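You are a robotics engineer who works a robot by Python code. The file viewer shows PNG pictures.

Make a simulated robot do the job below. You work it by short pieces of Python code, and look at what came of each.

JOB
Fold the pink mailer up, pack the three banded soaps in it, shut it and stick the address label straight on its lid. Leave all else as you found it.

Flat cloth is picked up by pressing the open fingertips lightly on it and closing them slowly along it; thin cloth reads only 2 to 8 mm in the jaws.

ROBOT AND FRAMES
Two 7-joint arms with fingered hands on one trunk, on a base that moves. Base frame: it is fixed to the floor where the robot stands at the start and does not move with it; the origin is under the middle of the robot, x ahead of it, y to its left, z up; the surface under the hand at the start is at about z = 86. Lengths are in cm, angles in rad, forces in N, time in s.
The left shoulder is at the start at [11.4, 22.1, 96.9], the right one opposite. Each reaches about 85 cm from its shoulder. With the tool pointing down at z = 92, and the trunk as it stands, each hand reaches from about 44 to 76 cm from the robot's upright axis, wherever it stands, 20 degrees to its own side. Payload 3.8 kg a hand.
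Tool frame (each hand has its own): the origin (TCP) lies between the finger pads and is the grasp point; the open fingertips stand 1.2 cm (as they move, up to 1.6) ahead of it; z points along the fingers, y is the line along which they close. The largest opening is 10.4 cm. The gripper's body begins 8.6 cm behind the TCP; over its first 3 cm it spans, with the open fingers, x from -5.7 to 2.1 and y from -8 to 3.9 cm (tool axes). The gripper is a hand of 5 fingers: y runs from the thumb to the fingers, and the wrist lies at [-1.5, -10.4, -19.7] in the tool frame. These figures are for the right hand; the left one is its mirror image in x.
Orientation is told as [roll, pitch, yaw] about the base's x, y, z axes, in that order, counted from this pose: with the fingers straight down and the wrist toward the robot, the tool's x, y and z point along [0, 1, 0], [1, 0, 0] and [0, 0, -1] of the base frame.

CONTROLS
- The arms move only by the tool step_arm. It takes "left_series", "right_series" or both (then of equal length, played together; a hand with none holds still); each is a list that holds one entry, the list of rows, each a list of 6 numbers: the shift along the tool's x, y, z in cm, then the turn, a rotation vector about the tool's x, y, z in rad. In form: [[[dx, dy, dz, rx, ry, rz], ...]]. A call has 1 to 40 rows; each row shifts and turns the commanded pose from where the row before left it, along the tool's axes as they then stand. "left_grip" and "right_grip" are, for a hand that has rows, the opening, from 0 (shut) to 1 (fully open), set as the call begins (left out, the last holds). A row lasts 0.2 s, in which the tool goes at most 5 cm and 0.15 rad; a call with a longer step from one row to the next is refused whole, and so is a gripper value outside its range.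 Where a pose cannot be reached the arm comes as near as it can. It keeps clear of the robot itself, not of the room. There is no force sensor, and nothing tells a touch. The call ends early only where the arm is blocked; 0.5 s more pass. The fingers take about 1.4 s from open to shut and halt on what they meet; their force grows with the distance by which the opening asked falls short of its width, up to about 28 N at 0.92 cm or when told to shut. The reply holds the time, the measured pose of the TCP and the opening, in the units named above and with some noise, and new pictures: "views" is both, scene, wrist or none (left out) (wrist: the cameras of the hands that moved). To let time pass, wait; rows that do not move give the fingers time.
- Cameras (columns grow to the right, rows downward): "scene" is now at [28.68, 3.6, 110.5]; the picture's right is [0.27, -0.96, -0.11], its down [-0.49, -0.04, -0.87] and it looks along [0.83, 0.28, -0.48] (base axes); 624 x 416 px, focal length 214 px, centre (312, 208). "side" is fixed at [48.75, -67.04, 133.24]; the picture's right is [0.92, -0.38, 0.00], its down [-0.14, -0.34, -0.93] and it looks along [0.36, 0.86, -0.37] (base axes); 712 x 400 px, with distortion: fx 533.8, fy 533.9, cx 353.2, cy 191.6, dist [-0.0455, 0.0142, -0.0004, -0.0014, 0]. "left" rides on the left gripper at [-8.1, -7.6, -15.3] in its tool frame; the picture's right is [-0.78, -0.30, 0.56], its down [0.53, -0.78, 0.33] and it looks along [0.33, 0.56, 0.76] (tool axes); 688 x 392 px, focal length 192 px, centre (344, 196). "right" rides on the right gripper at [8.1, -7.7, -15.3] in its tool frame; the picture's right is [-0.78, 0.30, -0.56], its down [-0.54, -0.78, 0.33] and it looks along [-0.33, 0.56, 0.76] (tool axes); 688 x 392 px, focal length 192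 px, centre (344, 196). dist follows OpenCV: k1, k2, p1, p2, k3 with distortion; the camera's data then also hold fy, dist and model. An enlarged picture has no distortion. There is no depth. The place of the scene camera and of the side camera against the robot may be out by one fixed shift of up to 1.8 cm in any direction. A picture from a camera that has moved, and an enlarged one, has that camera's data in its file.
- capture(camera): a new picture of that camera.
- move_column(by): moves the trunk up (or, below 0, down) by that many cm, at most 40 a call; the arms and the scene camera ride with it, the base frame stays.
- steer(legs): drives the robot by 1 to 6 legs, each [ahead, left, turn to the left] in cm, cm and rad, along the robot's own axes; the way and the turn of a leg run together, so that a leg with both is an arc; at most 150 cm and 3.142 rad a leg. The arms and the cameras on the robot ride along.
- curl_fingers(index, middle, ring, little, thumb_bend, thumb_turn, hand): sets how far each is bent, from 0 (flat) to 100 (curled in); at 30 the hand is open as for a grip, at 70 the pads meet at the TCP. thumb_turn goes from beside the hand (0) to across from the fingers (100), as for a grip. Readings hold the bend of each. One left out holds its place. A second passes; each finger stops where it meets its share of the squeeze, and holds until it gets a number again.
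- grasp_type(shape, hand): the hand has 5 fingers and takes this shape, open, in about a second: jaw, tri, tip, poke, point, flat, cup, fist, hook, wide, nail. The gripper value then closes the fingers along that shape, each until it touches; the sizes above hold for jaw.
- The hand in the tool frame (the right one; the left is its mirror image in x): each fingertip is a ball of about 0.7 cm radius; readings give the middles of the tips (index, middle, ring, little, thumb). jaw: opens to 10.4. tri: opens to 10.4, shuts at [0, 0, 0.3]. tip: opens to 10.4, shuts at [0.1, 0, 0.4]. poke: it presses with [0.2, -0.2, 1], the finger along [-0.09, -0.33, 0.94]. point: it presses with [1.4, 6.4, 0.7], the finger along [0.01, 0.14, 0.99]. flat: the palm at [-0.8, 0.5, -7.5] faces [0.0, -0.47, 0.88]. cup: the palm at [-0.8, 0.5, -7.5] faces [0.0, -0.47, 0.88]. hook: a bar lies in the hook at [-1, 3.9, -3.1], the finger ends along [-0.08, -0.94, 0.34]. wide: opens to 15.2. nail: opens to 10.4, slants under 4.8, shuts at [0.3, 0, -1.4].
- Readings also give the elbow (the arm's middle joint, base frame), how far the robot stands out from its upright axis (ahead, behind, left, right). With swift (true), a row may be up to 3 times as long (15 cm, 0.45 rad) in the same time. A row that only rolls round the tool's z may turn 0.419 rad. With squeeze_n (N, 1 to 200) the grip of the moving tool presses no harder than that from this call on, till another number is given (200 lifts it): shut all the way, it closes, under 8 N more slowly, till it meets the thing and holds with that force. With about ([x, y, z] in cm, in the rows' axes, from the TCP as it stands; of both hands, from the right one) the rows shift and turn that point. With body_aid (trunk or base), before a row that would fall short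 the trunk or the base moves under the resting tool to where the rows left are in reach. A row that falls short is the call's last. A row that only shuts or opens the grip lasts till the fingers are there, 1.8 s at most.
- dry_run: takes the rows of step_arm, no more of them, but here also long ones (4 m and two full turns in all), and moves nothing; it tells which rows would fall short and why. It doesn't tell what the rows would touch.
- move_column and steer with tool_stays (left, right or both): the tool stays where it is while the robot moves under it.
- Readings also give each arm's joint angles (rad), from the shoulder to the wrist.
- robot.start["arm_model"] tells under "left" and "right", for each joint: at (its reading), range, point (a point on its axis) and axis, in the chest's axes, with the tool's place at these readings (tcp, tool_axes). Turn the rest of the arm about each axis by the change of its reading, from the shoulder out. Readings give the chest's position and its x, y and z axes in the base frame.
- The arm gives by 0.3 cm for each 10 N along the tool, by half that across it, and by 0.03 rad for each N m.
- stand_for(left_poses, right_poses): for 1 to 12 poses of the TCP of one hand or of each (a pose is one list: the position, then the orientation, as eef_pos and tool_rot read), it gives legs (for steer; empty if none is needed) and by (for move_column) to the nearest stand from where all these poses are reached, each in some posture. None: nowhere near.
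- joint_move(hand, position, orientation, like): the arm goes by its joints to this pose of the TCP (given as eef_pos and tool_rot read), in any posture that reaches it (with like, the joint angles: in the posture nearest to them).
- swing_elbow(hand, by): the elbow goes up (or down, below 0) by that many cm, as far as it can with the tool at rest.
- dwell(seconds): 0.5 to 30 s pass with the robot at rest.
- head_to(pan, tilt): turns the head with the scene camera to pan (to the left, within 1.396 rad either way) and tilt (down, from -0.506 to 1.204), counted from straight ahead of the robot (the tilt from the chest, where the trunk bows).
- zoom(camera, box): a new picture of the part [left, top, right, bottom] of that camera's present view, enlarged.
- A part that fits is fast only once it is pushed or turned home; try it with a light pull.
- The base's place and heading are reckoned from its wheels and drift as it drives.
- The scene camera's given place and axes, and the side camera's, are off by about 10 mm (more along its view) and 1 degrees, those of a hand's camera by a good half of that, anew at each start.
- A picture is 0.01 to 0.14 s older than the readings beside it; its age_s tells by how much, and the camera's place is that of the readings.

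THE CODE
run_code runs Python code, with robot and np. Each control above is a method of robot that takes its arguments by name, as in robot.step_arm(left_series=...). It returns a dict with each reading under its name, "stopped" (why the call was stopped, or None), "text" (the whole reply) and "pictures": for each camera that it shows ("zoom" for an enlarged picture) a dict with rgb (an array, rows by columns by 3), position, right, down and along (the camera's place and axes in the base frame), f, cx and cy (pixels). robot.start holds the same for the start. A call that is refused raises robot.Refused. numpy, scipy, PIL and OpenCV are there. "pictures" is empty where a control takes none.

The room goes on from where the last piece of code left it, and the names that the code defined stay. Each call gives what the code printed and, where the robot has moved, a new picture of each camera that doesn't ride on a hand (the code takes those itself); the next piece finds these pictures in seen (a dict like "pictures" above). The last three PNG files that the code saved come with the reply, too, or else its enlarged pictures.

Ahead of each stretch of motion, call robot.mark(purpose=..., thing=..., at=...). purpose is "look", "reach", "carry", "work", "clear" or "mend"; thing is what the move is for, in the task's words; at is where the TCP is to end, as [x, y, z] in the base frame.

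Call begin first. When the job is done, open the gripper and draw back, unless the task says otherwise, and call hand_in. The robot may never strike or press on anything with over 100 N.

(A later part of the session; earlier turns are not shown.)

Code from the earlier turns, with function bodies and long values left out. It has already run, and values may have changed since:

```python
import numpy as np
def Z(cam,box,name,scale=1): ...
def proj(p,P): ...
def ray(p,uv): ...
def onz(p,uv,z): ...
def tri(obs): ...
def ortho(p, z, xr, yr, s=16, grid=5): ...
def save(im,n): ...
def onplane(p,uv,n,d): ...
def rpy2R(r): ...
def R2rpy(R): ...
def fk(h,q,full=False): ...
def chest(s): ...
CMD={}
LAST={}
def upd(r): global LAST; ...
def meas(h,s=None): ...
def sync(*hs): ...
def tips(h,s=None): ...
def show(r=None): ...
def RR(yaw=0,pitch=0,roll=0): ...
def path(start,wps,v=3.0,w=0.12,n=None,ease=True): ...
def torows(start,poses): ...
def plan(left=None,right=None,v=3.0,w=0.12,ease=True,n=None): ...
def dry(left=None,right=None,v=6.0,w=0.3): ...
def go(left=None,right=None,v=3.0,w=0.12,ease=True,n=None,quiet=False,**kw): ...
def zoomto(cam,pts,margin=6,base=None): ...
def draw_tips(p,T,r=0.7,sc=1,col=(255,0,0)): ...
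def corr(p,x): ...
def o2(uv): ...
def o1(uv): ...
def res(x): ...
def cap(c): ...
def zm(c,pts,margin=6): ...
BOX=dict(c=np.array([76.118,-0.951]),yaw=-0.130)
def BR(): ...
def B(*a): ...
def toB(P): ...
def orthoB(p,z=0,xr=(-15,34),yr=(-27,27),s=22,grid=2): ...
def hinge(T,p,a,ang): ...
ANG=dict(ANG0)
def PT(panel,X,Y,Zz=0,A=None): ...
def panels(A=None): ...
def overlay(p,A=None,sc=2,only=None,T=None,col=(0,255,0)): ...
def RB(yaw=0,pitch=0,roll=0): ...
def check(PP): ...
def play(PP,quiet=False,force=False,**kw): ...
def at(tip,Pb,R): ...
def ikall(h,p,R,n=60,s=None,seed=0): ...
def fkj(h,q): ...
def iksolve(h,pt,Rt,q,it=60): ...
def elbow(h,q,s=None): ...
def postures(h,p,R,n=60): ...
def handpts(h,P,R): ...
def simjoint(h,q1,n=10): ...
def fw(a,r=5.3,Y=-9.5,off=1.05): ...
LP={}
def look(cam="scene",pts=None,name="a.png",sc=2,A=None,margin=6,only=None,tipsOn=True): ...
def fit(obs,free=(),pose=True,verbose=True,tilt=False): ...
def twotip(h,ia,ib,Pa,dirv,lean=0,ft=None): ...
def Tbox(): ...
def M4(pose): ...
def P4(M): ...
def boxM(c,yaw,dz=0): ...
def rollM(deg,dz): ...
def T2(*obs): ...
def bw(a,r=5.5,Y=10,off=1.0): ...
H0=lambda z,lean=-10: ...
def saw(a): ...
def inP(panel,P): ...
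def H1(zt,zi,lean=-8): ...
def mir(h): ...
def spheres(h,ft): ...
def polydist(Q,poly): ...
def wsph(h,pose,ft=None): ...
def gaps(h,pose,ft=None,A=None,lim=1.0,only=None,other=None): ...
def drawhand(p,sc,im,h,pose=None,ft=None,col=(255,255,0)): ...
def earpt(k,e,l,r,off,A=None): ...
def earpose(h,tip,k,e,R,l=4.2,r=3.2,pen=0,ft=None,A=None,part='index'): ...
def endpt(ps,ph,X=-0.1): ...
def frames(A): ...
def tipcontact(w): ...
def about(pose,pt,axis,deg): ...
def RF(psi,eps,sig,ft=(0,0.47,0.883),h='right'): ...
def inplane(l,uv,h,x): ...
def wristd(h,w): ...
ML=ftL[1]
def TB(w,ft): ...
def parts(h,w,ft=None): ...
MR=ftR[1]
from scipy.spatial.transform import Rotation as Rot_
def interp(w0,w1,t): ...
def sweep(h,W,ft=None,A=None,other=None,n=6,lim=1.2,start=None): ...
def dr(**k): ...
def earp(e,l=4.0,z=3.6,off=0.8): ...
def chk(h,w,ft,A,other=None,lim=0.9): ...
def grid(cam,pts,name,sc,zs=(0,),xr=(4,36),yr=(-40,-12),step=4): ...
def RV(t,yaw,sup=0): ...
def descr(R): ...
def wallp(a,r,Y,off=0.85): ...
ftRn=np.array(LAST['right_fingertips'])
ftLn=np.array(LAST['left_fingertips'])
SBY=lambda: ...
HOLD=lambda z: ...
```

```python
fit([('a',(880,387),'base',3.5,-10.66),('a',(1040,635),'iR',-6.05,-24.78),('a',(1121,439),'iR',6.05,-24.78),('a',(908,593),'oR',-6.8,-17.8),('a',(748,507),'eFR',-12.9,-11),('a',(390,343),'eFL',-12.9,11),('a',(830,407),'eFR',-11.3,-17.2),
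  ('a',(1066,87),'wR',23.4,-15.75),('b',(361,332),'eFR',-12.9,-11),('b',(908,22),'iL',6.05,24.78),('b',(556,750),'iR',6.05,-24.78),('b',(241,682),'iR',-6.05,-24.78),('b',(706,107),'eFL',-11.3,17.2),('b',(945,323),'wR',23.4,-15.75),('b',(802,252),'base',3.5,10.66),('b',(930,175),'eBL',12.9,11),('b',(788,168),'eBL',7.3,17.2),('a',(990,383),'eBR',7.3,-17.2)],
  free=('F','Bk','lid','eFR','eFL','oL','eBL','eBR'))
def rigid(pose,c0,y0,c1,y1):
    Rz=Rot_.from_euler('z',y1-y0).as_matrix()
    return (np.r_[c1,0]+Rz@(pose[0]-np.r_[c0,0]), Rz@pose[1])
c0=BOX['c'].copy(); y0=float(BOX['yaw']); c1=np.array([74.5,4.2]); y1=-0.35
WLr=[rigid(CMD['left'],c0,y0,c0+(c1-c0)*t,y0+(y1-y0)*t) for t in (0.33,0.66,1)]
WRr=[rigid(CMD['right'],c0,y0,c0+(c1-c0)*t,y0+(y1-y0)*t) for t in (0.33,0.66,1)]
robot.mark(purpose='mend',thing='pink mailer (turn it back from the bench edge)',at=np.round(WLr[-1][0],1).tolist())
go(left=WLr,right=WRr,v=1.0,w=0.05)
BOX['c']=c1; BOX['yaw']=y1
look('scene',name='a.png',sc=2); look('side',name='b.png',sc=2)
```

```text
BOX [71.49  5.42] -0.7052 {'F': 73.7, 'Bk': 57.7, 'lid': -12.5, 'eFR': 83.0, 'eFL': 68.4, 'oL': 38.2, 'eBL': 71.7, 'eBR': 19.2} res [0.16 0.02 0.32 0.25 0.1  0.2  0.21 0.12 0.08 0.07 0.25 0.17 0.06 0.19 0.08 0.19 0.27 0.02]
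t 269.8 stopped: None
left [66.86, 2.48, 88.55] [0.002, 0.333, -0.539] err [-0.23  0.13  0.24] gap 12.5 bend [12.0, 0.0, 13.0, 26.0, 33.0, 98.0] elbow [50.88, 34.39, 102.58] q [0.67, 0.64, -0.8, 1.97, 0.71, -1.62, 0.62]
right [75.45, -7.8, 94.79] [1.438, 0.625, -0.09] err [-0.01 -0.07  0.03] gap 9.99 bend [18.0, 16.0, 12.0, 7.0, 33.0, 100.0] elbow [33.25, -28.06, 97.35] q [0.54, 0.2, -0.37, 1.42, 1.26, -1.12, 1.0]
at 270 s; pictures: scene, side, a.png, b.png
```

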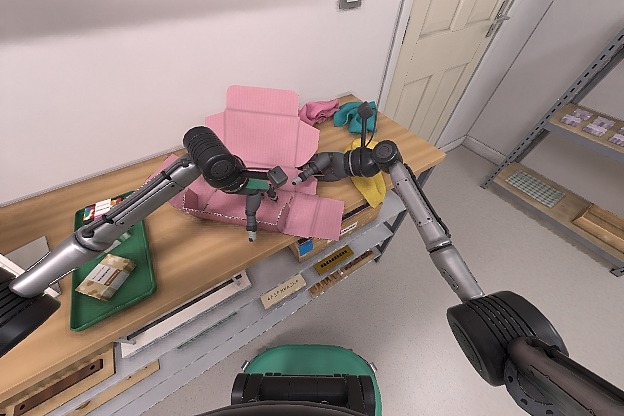

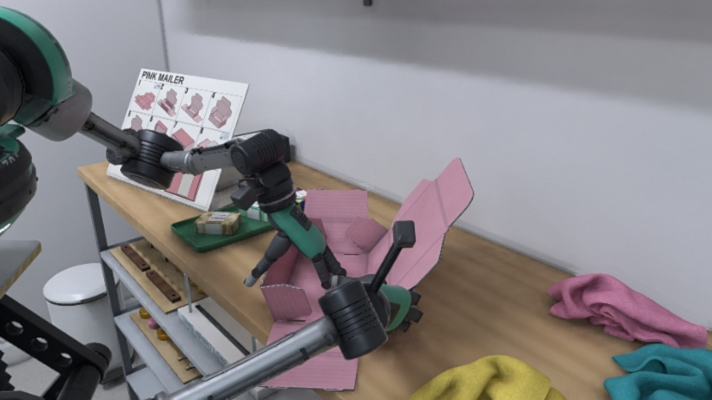

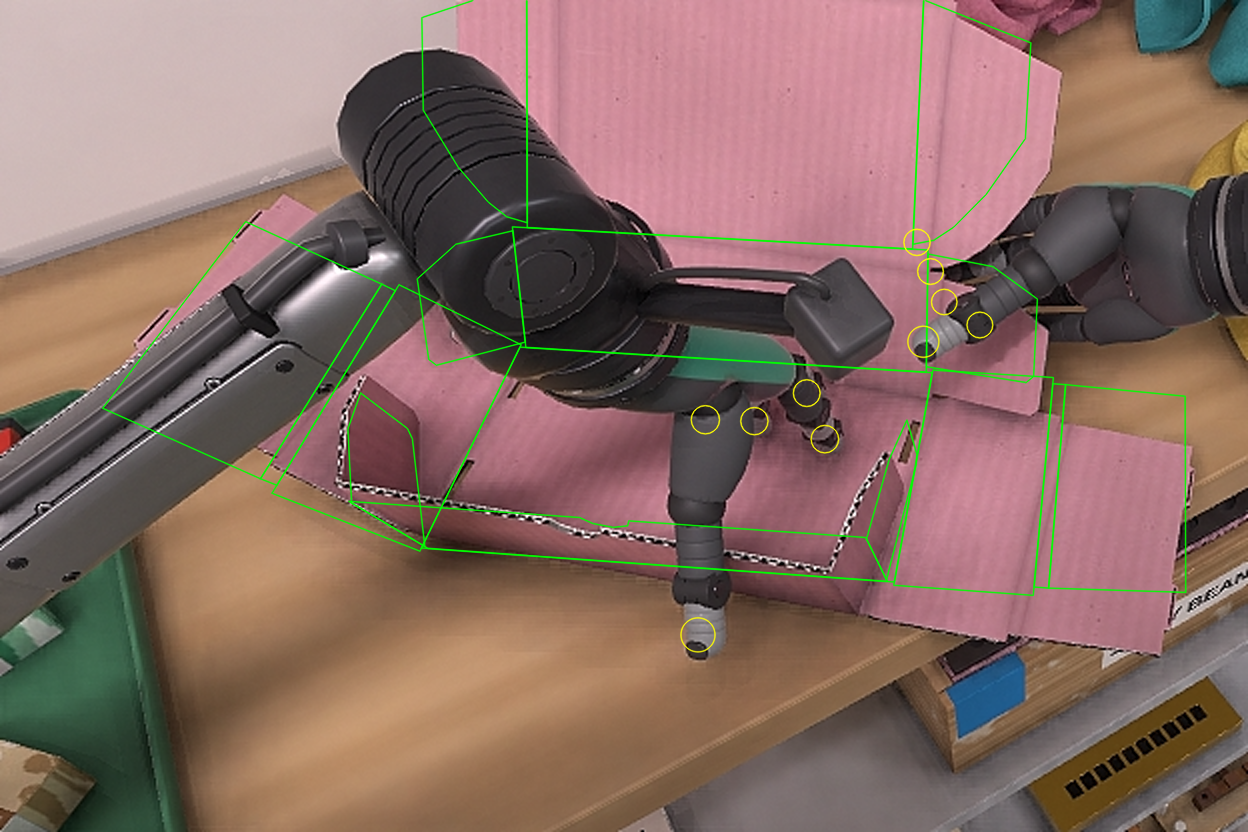

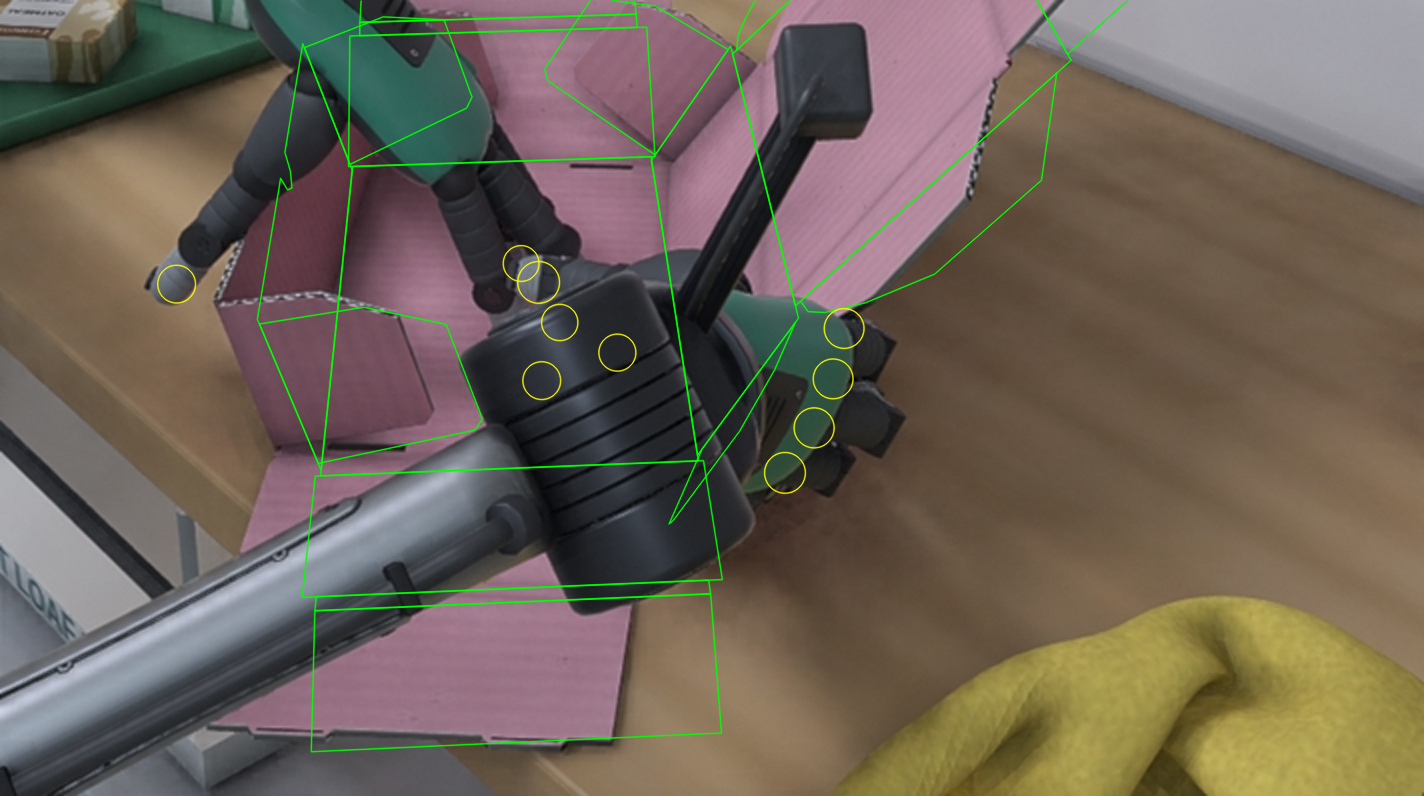

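```python
fit([('a',(910,442),'base',3.5,-10.66),('a',(1160,655),'iR',-6.05,-24.78),('a',(1192,447),'iR',6.05,-24.78),('a',(1005,640),'oR',-6.8,-17.8),('a',(829,572),'eFR',-12.9,-11),('a',(339,484),'eFL',-12.9,11),('a',(887,455),'eFR',-11.3,-17.2),
  ('a',(1061,72),'wR',23.4,-15.75),('b',(217,302),'eFR',-12.9,-11),('b',(612,742),'iR',6.05,-24.78),('b',(208,725),'iR',-6.05,-24.78),('b',(970,198),'wR',23.4,-15.75),('b',(601,166),'base',3.5,10.66),('b',(755,64),'eBL',12.9,11),('b',(574,68),'eBL',7.3,17.2),('a',(1035,414),'eBR',7.3,-17.2),('a',(283,195),'iL',6.05,24.78),('a',(362,377),'eFL',-11.3,17.2)],
  free=('F','Bk','lid','eFR','eFL','oL','eBL','eBR'))
robot.mark(purpose='work',thing='pink mailer front wall (push upright with the left thumb)',at=np.round(CMD['left'][0]-[0,0,0.5],1).tolist())
go(left=[(CMD['left'][0]-np.array([0,0,0.5]),CMD['left'][1])],v=0.6,quiet=True)
r=robot.curl_fingers(hand='right',thumb_turn=100,thumb_bend=40); upd(r)
r=robot.curl_fingers(hand='left',thumb_turn=100,thumb_bend=55); upd(r); show()
print(LAST['right_fingertips'],LAST['left_fingertips'])
print([np.round(toB(t),1).tolist() for t in tips('right')]);print([np.round(toB(t),1).tolist() for t in tips('left')])
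A=dict(ANG,F=88)
look('scene',name='a.png',sc=2,A=A); look('side',name='b.png',sc=2,A=A)
```

```text
BOX [74.2   4.49] -0.4696 {'F': 73.4, 'Bk': 55.6, 'lid': -6.8, 'eFR': 83.2, 'eFL': 67.4, 'oL': 37.9, 'eBL': 72.6, 'eBR': 21.3} res [0.07 0.09 0.05 0.06 0.06 0.12 0.23 0.11 0.18 0.19 0.25 0.11 0.11 0.08 0.1  0.14 0.14 0.19]
t 272.9 stopped: None
left [66.96, 2.43, 88.28] [0.008, 0.315, -0.537] err [-0.13  0.08  0.47] gap 11.79 bend [12.0, 0.0, 13.0, 26.0, 33.0, 100.0] elbow [50.46, 34.71, 102.48] q [0.66, 0.64, -0.8, 1.97, 0.69, -1.61, 0.62]
right [75.46, -7.82, 94.92] [1.436, 0.625, -0.094] err [-0.   -0.09  0.16] gap 11.71 bend [18.0, 16.0, 12.0, 7.0, 33.0, 100.0] elbow [33.53, -27.74, 97.07] q [0.54, 0.2, -0.37, 1.42, 1.26, -1.12, 1.0]
[[0.66, 7.84, -1.03], [-1.05, 8.29, -1.35], [-2.84, 8.42, -1.66], [-4.35, 7.16, -3.16], [0.09, -5.3, 0.24]] [[-1.04, 8.12, -0.96], [1.16, 10.63, -2.0], [3.0, 8.2, -1.06], [4.36, 6.05, -2.09], [0.49, -4.93, 0.3]]
[[13.4, -8.8, 4.5], [13.0, -9.5, 2.9], [12.4, -10.3, 1.5], [11.3, -12.6, 1.1], [2.6, -11.7, 11.6]]
[[2.4, -6.7, 0.2], [5.3, -4.7, 0.5], [2.8, -2.7, 0.3], [1.2, -1.2, 2.0], [-10.3, -4.3, 3.1]]
at 273 s; pictures: scene, side, a.png, b.png
```

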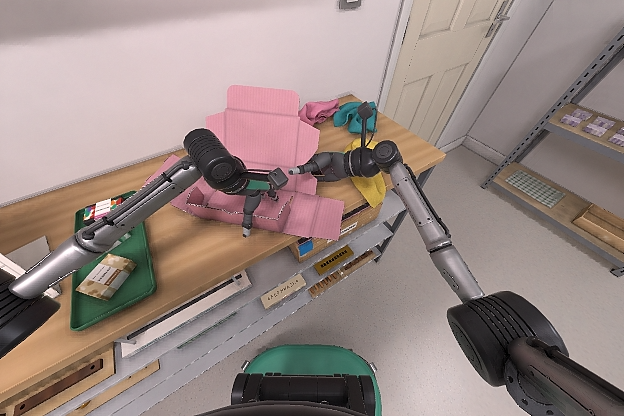

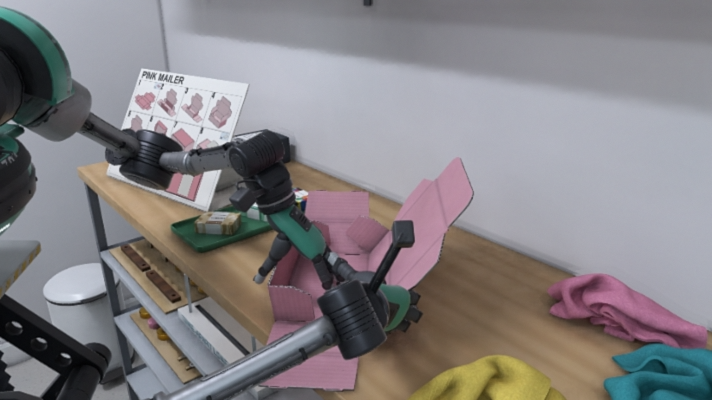

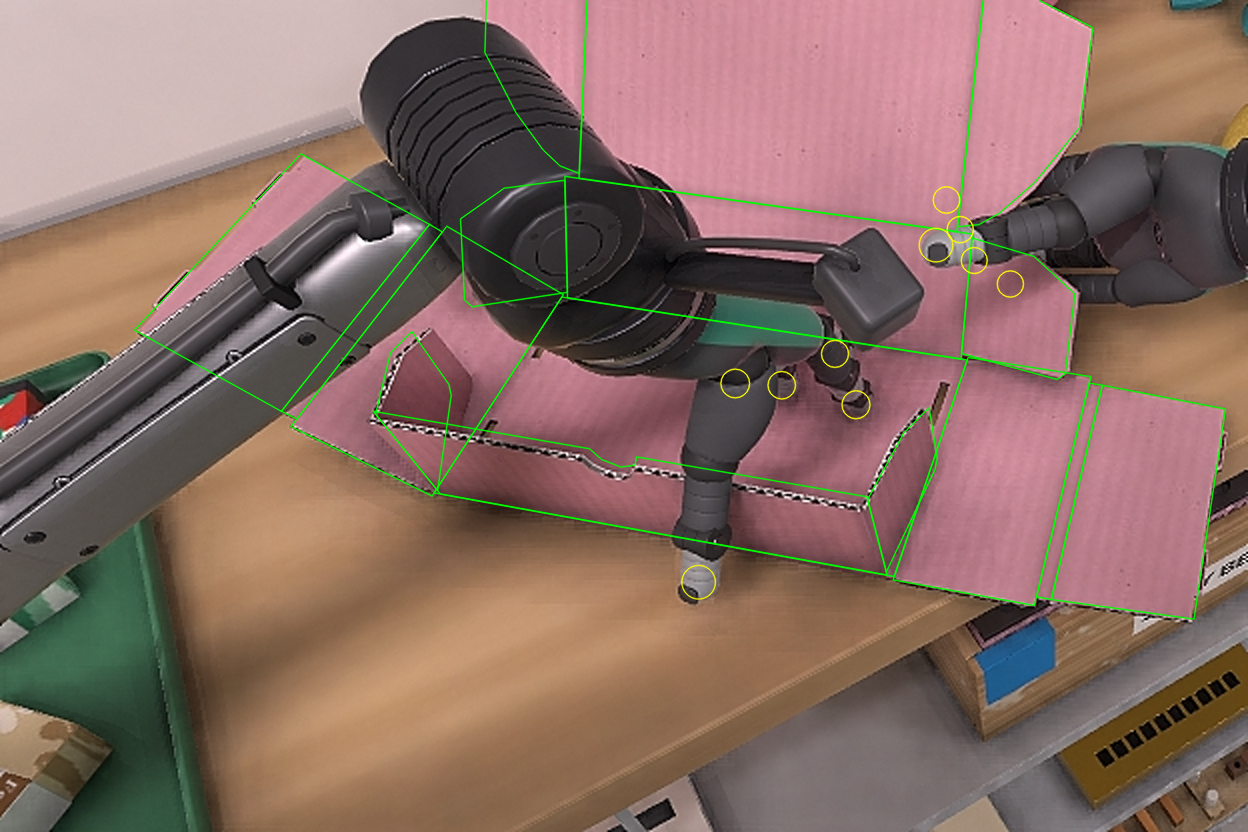

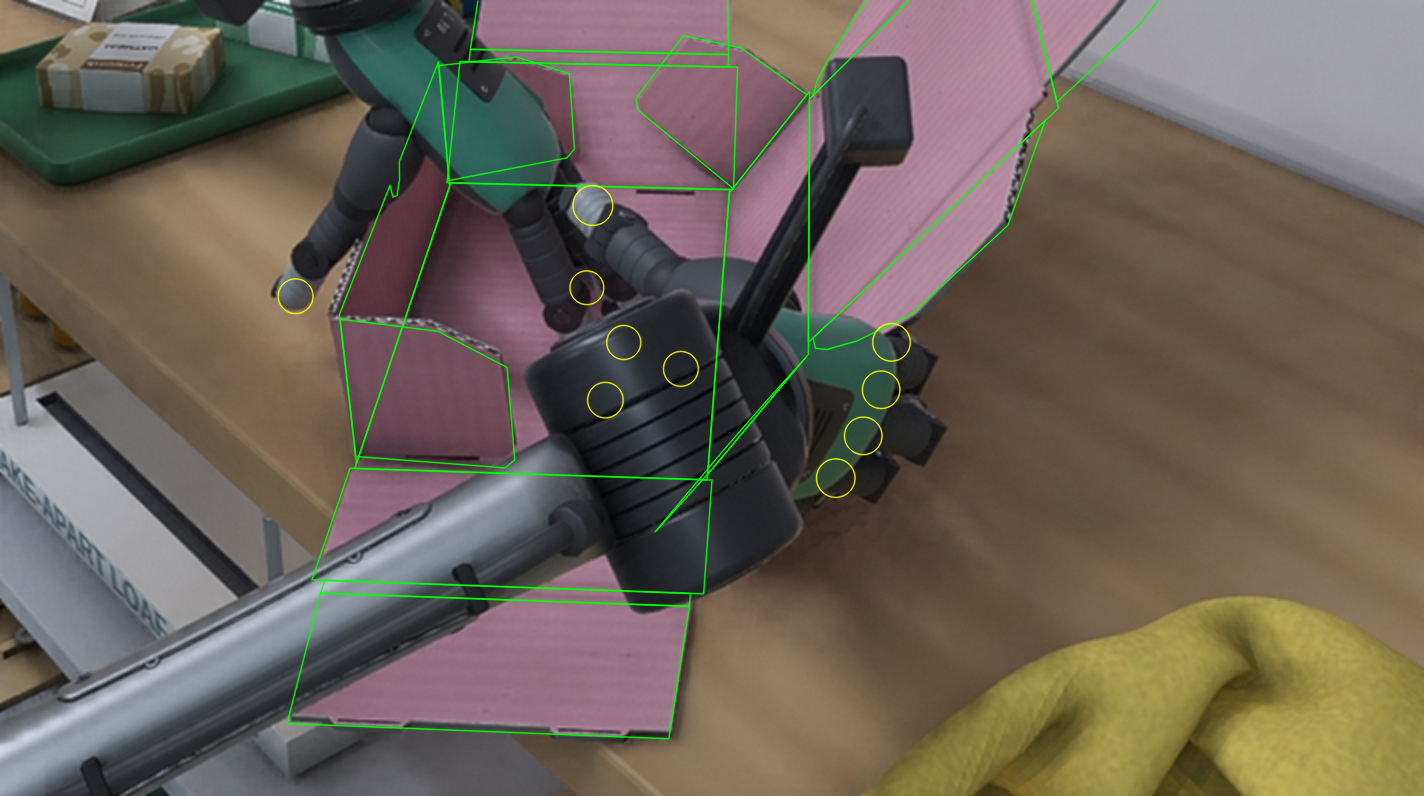

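```python
ANG['F']=86
robot.mark(purpose='work',thing='pink mailer back wall (raise upright, thumb over the front right ear)',at=np.round(at(MR,wallp(86,3.95,-10,0.9),RV(14,5.5,14))[0],1).tolist())
r=robot.curl_fingers(hand='right',thumb_turn=100,thumb_bend=56); upd(r)
ftRn=np.array(LAST['right_fingertips']); ftLn=np.array(LAST['left_fingertips']); HLm=meas('left'); print(ftRn[4],ftLn[4])
W4=[at(MR,wallp(58,4.1,-10,0.95),RF(84,20,28)),at(MR,wallp(72,4.0,-10,0.9),RF(78,17,18)),at(MR,wallp(86,3.95,-10,0.9),RV(14,5.5,15))]
for w,b in zip(W4,(58,72,86)): chk('right',w,ftRn,dict(ANG,Bk=b,eBR=30),('left',HLm),lim=0.6)
go(right=W4,v=1.2,w=0.1)
print([np.round(toB(t),1).tolist() for t in tips('right')])
A=dict(ANG,Bk=86,eBR=35)
look('right',name='c.png',sc=2,A=A);look('scene',name='a.png',sc=2,A=A); look('side',name='b.png',sc=2,A=A)
```

```text
[-0.08 -4.4   0.38] [-1.08 -4.24  0.68]
[[9.9, -9.4, 4.7], [9.6, -10.0, 3.1], [8.9, -10.7, 1.5], [7.6, -12.8, 1.1], [-0.7, -10.9, 10.7]] 46.0
     {'Bk:middle': -0.04, 'Bk:ring': 0.12, 'Bk:index': -0.74, 'lid:index': -0.35, 'eBR:middle': -0.02, 'eBR:ring': 0.12, 'eBR:little': -0.3, 'eBR:index': -0.67, 'wR:index': -0.19, 'other thumb/palm': 2.9}
[[8.8, -9.4, 5.3], [8.7, -10.0, 3.6], [8.2, -10.6, 2.0], [6.9, -12.6, 1.3], [-2.8, -10.5, 9.3]] 43.9
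     {'Bk:middle': -0.1, 'Bk:ring': -0.09, 'Bk:index': -0.76, 'lid:index': -0.28, 'eBR:middle': -0.08, 'eBR:ring': -0.17, 'eBR:little': -0.78, 'eBR:index': -0.8, 'wR:index': -0.12, 'other thumb/palm': 2.6}
[[7.7, -9.3, 5.6], [7.7, -10.0, 3.9], [7.5, -10.7, 2.3], [6.0, -12.6, 1.6], [-4.5, -8.5, 7.6]] 41.2
     {'Bk:middle': -0.22, 'Bk:ring': -0.34, 'Bk:index': -0.77, 'lid:index': -0.32, 'eBR:middle': -0.29, 'eBR:ring': -0.91, 'eBR:little': -0.73, 'eBR:index': -0.61, 'wR:index': -0.29, 'other thumb/palm': 2.3}
t 276.5 stopped: None
left [67.06, 2.61, 88.36] [0.007, 0.315, -0.538] err [-0.03  0.26  0.55] gap 11.08 bend [12.0, 0.0, 14.0, 26.0, 33.0, 94.0] elbow [50.46, 34.71, 102.48] q [0.66, 0.64, -0.8, 1.98, 0.69, -1.6, 0.62]
right [70.14, -3.23, 93.19] [1.322, 0.25, -0.437] err [ 0.02 -0.07  0.08] gap 10.92 bend [16.0, 16.0, 12.0, 6.0, 33.0, 100.0] elbow [21.98, -24.92, 93.01] q [0.11, 0.21, -0.48, 1.91, 0.62, -0.67, 1.21]
[[8.0, -9.6, 5.6], [7.8, -10.0, 4.0], [7.6, -10.8, 2.4], [6.2, -12.8, 1.6], [-4.4, -8.6, 7.4]]
at 276 s; pictures: scene, side, c.png, a.png, b.png
```

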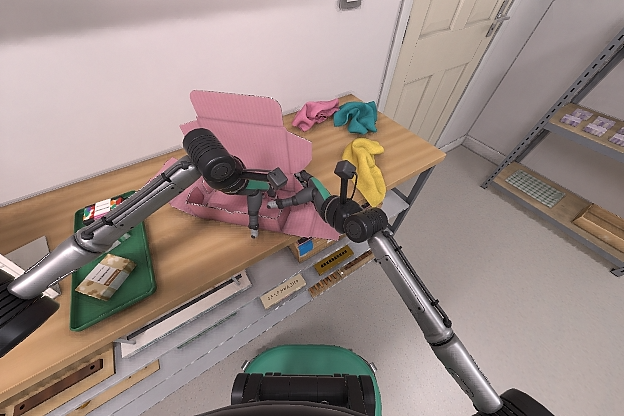

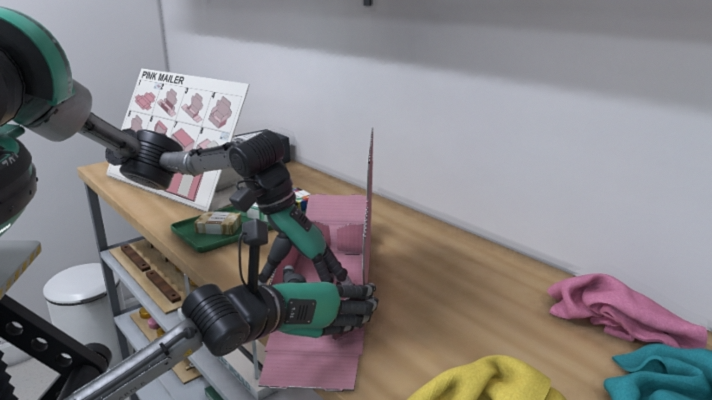

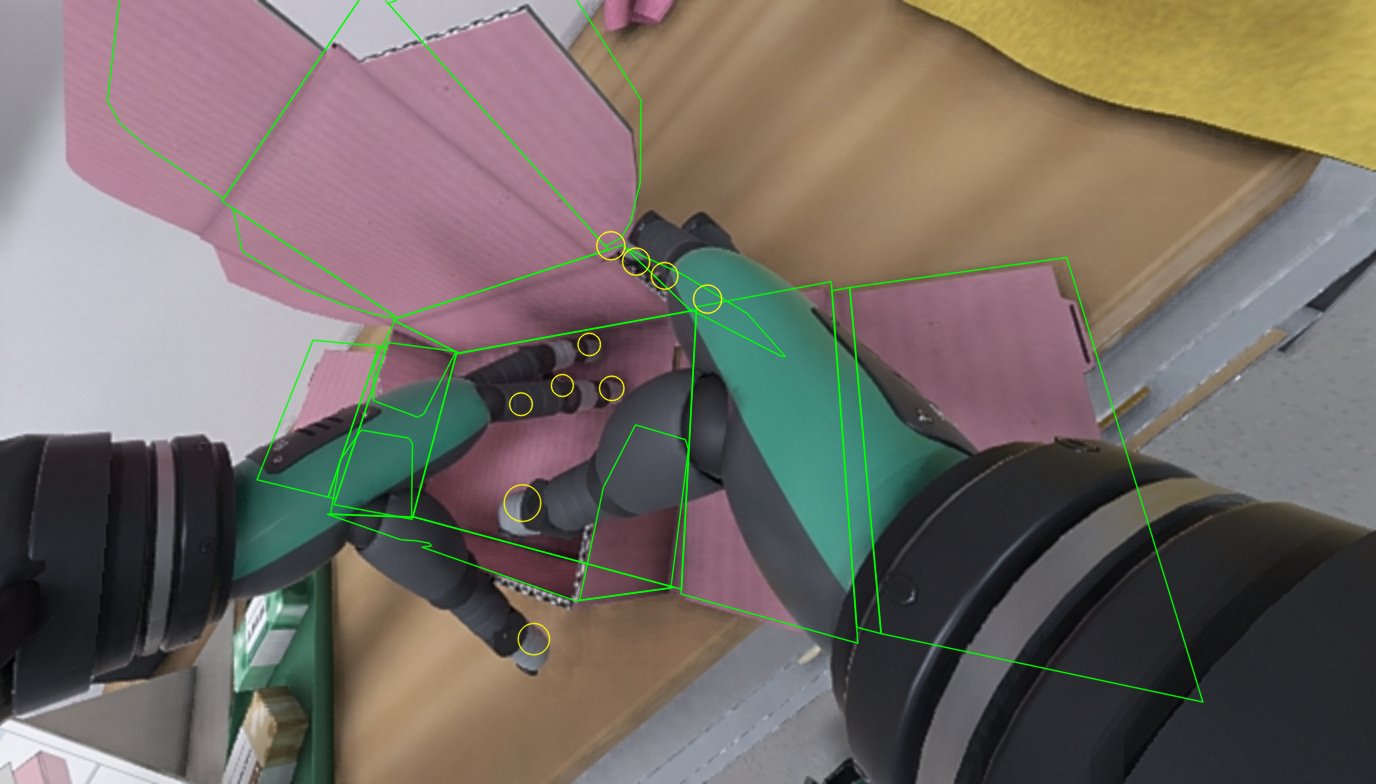

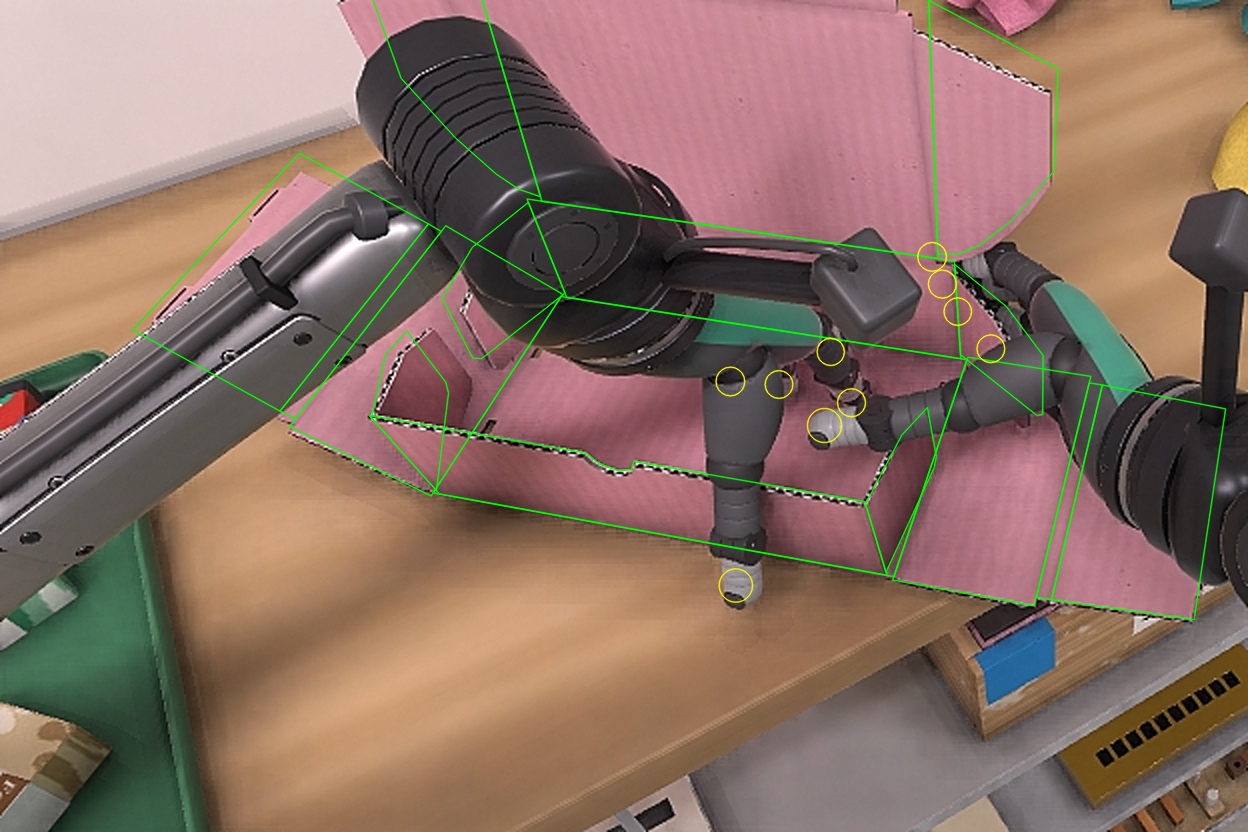

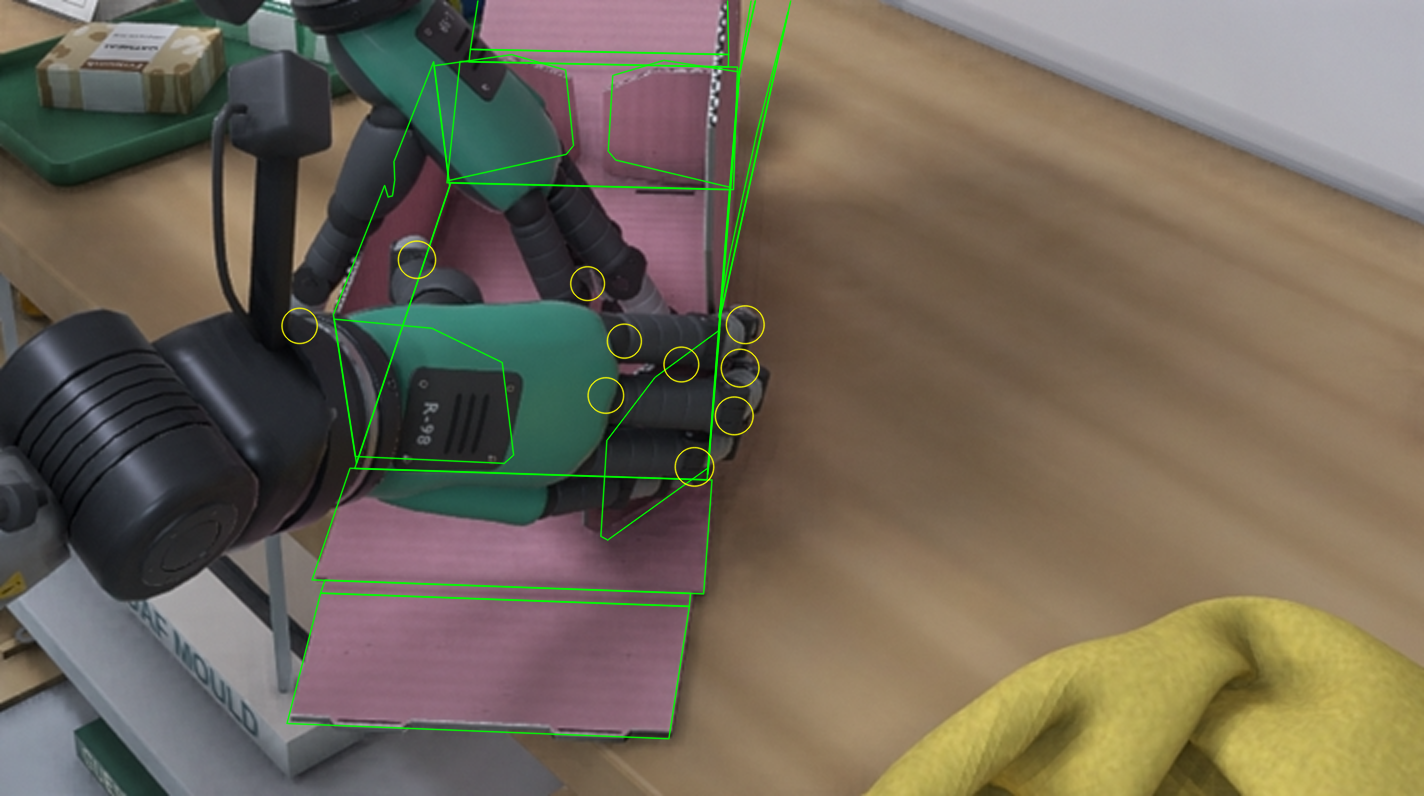

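```python
VP=at(MR,wallp(87.5,4.0,-10,0.9),RV(14,5.5,3))
robot.mark(purpose='work',thing='pink mailer long walls (hold upright: fingers behind, thumb on the front right ear)',at=np.round(VP[0],1).tolist())
go(right=[VP],v=0.6,w=0.05)
print(LAST['right_fingertips'])
print([np.round(toB(t),1).tolist() for t in tips('right')])
A=dict(ANG,Bk=88,eBR=40,lid=3)
look('right',name='c.png',sc=2,A=A);look('scene',name='a.png',sc=2,A=A); look('left',name='d.png',sc=2,A=A)
```

```text
t 278.2 stopped: None
left [67.01, 2.57, 88.4] [0.01, 0.312, -0.537] err [-0.08  0.22  0.59] gap 10.95 bend [12.0, 0.0, 14.0, 26.0, 33.0, 95.0] elbow [50.52, 34.4, 102.65] q [0.66, 0.64, -0.8, 1.98, 0.69, -1.6, 0.62]
right [69.46, -3.45, 91.87] [1.33, 0.059, -0.382] err [ 0.04 -0.14  0.32] gap 11.44 bend [15.0, 16.0, 12.0, 7.0, 33.0, 100.0] elbow [21.43, -28.74, 94.04] q [0.14, 0.34, -0.57, 1.85, 0.78, -0.41, 1.01]
[[0.58, 8.22, -1.39], [-1.05, 8.29, -1.35], [-2.84, 8.36, -1.67], [-4.44, 7.29, -3.27], [1.04, -4.63, 0.34]]
[[7.7, -9.7, 5.8], [7.7, -10.1, 4.3], [7.7, -10.8, 2.6], [6.8, -12.8, 1.5], [-5.2, -9.0, 6.6]]
at 278 s; pictures: scene, side, c.png, a.png, d.png
```

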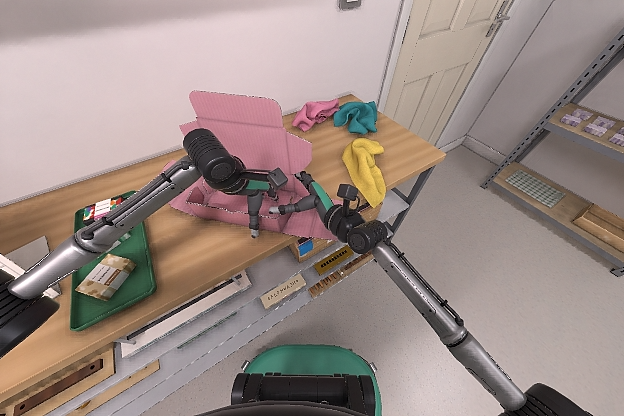

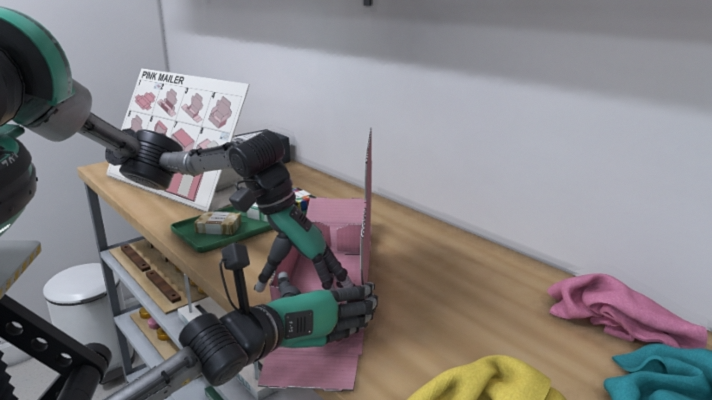

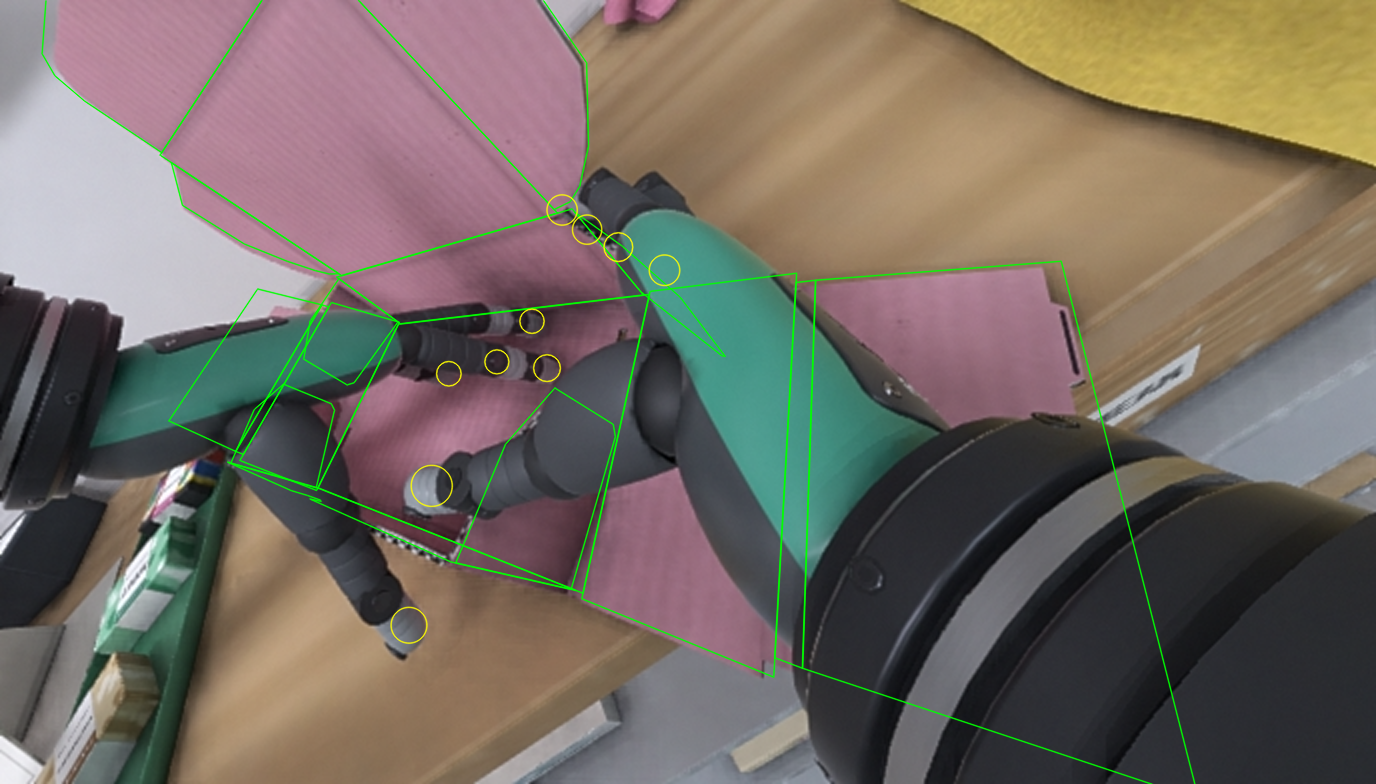

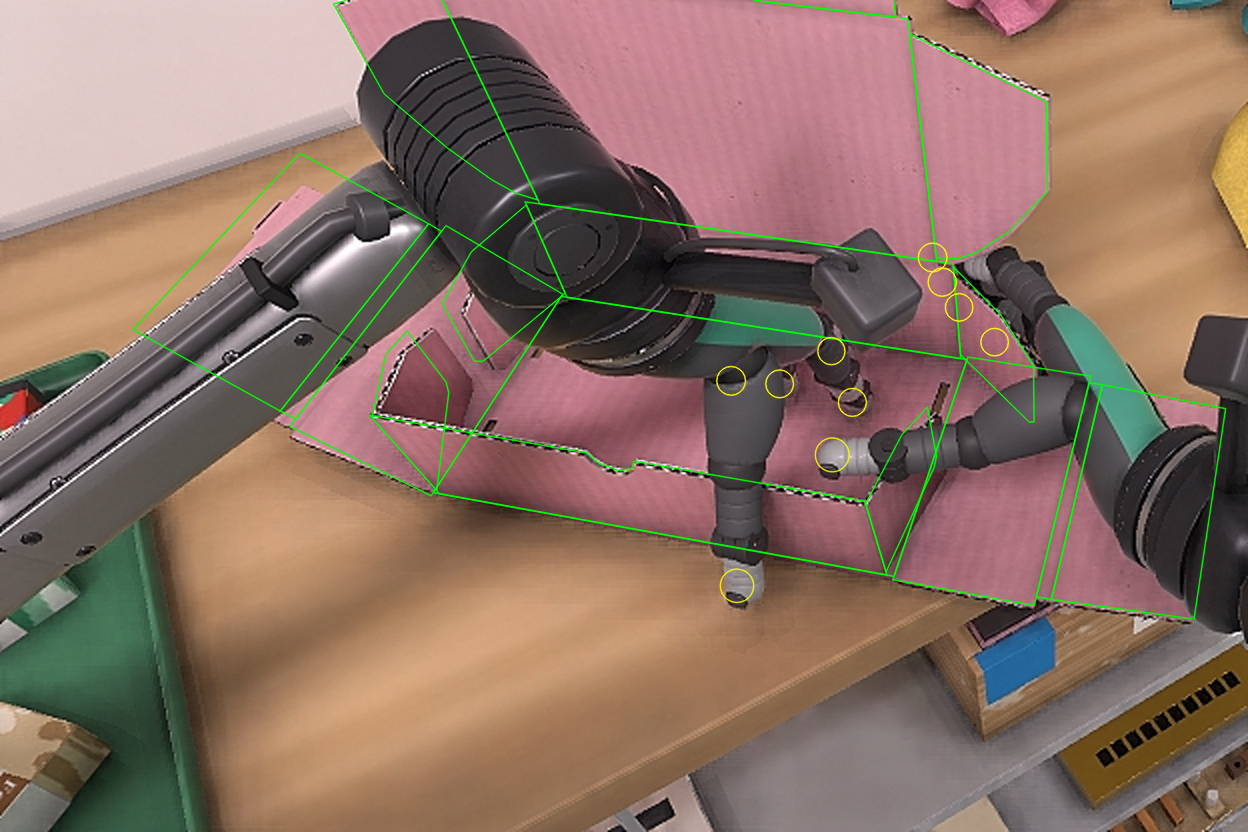

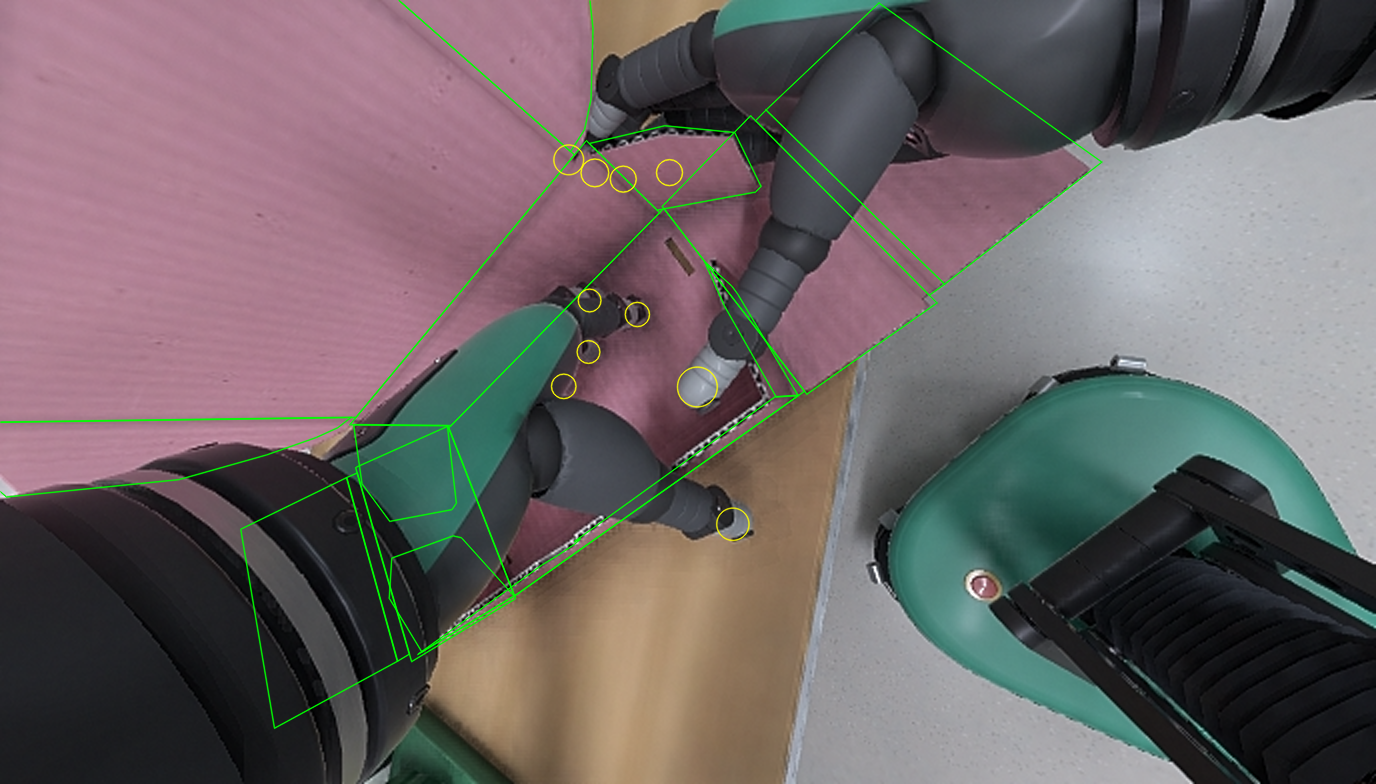

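```python
r=robot.curl_fingers(hand='right',thumb_bend=60); upd(r); print(LAST['right_fingertips'][4],LAST['right_bend'])
robot.mark(purpose='clear',thing='pink mailer front wall (left thumb lets go)',at=np.round(CMD['left'][0],1).tolist())
r=robot.curl_fingers(hand='left',thumb_bend=30); upd(r); show()
print(LAST['right_fingertips'][4],LAST['left_fingertips'][4])
print([np.round(toB(t),1).tolist() for t in tips('right')])
A=dict(ANG,Bk=88,eBR=40,lid=3,F=88)
look('right',name='c.png',sc=2,A=A);look('scene',name='a.png',sc=2,A=A); look('left',name='d.png',sc=2,A=A)
```

```text
[1.31, -5.18, 0.2] [16.0, 16.0, 12.0, 7.0, 33.0, 100.0]
t 280.8 stopped: None
left [66.93, 2.39, 88.42] [0.012, 0.312, -0.537] err [-0.16  0.04  0.61] gap 10.51 bend [13.0, 0.0, 13.0, 26.0, 33.0, 100.0] elbow [50.81, 34.17, 102.43] q [0.66, 0.64, -0.8, 1.98, 0.69, -1.61, 0.62]
right [69.48, -3.4, 91.91] [1.336, 0.064, -0.387] err [ 0.06 -0.09  0.36] gap 12.24 bend [16.0, 16.0, 12.0, 9.0, 33.0, 100.0] elbow [21.46, -28.26, 93.83] q [0.13, 0.33, -0.57, 1.85, 0.77, -0.41, 1.02]
[0.76, -5.57, 0.12] [-0.39, -3.6, 0.57]
[[7.6, -9.6, 5.7], [7.7, -10.0, 4.2], [7.7, -10.8, 2.6], [6.7, -12.8, 1.5], [-6.2, -9.3, 6.5]]
at 281 s; pictures: scene, side, c.png, a.png, d.png
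```

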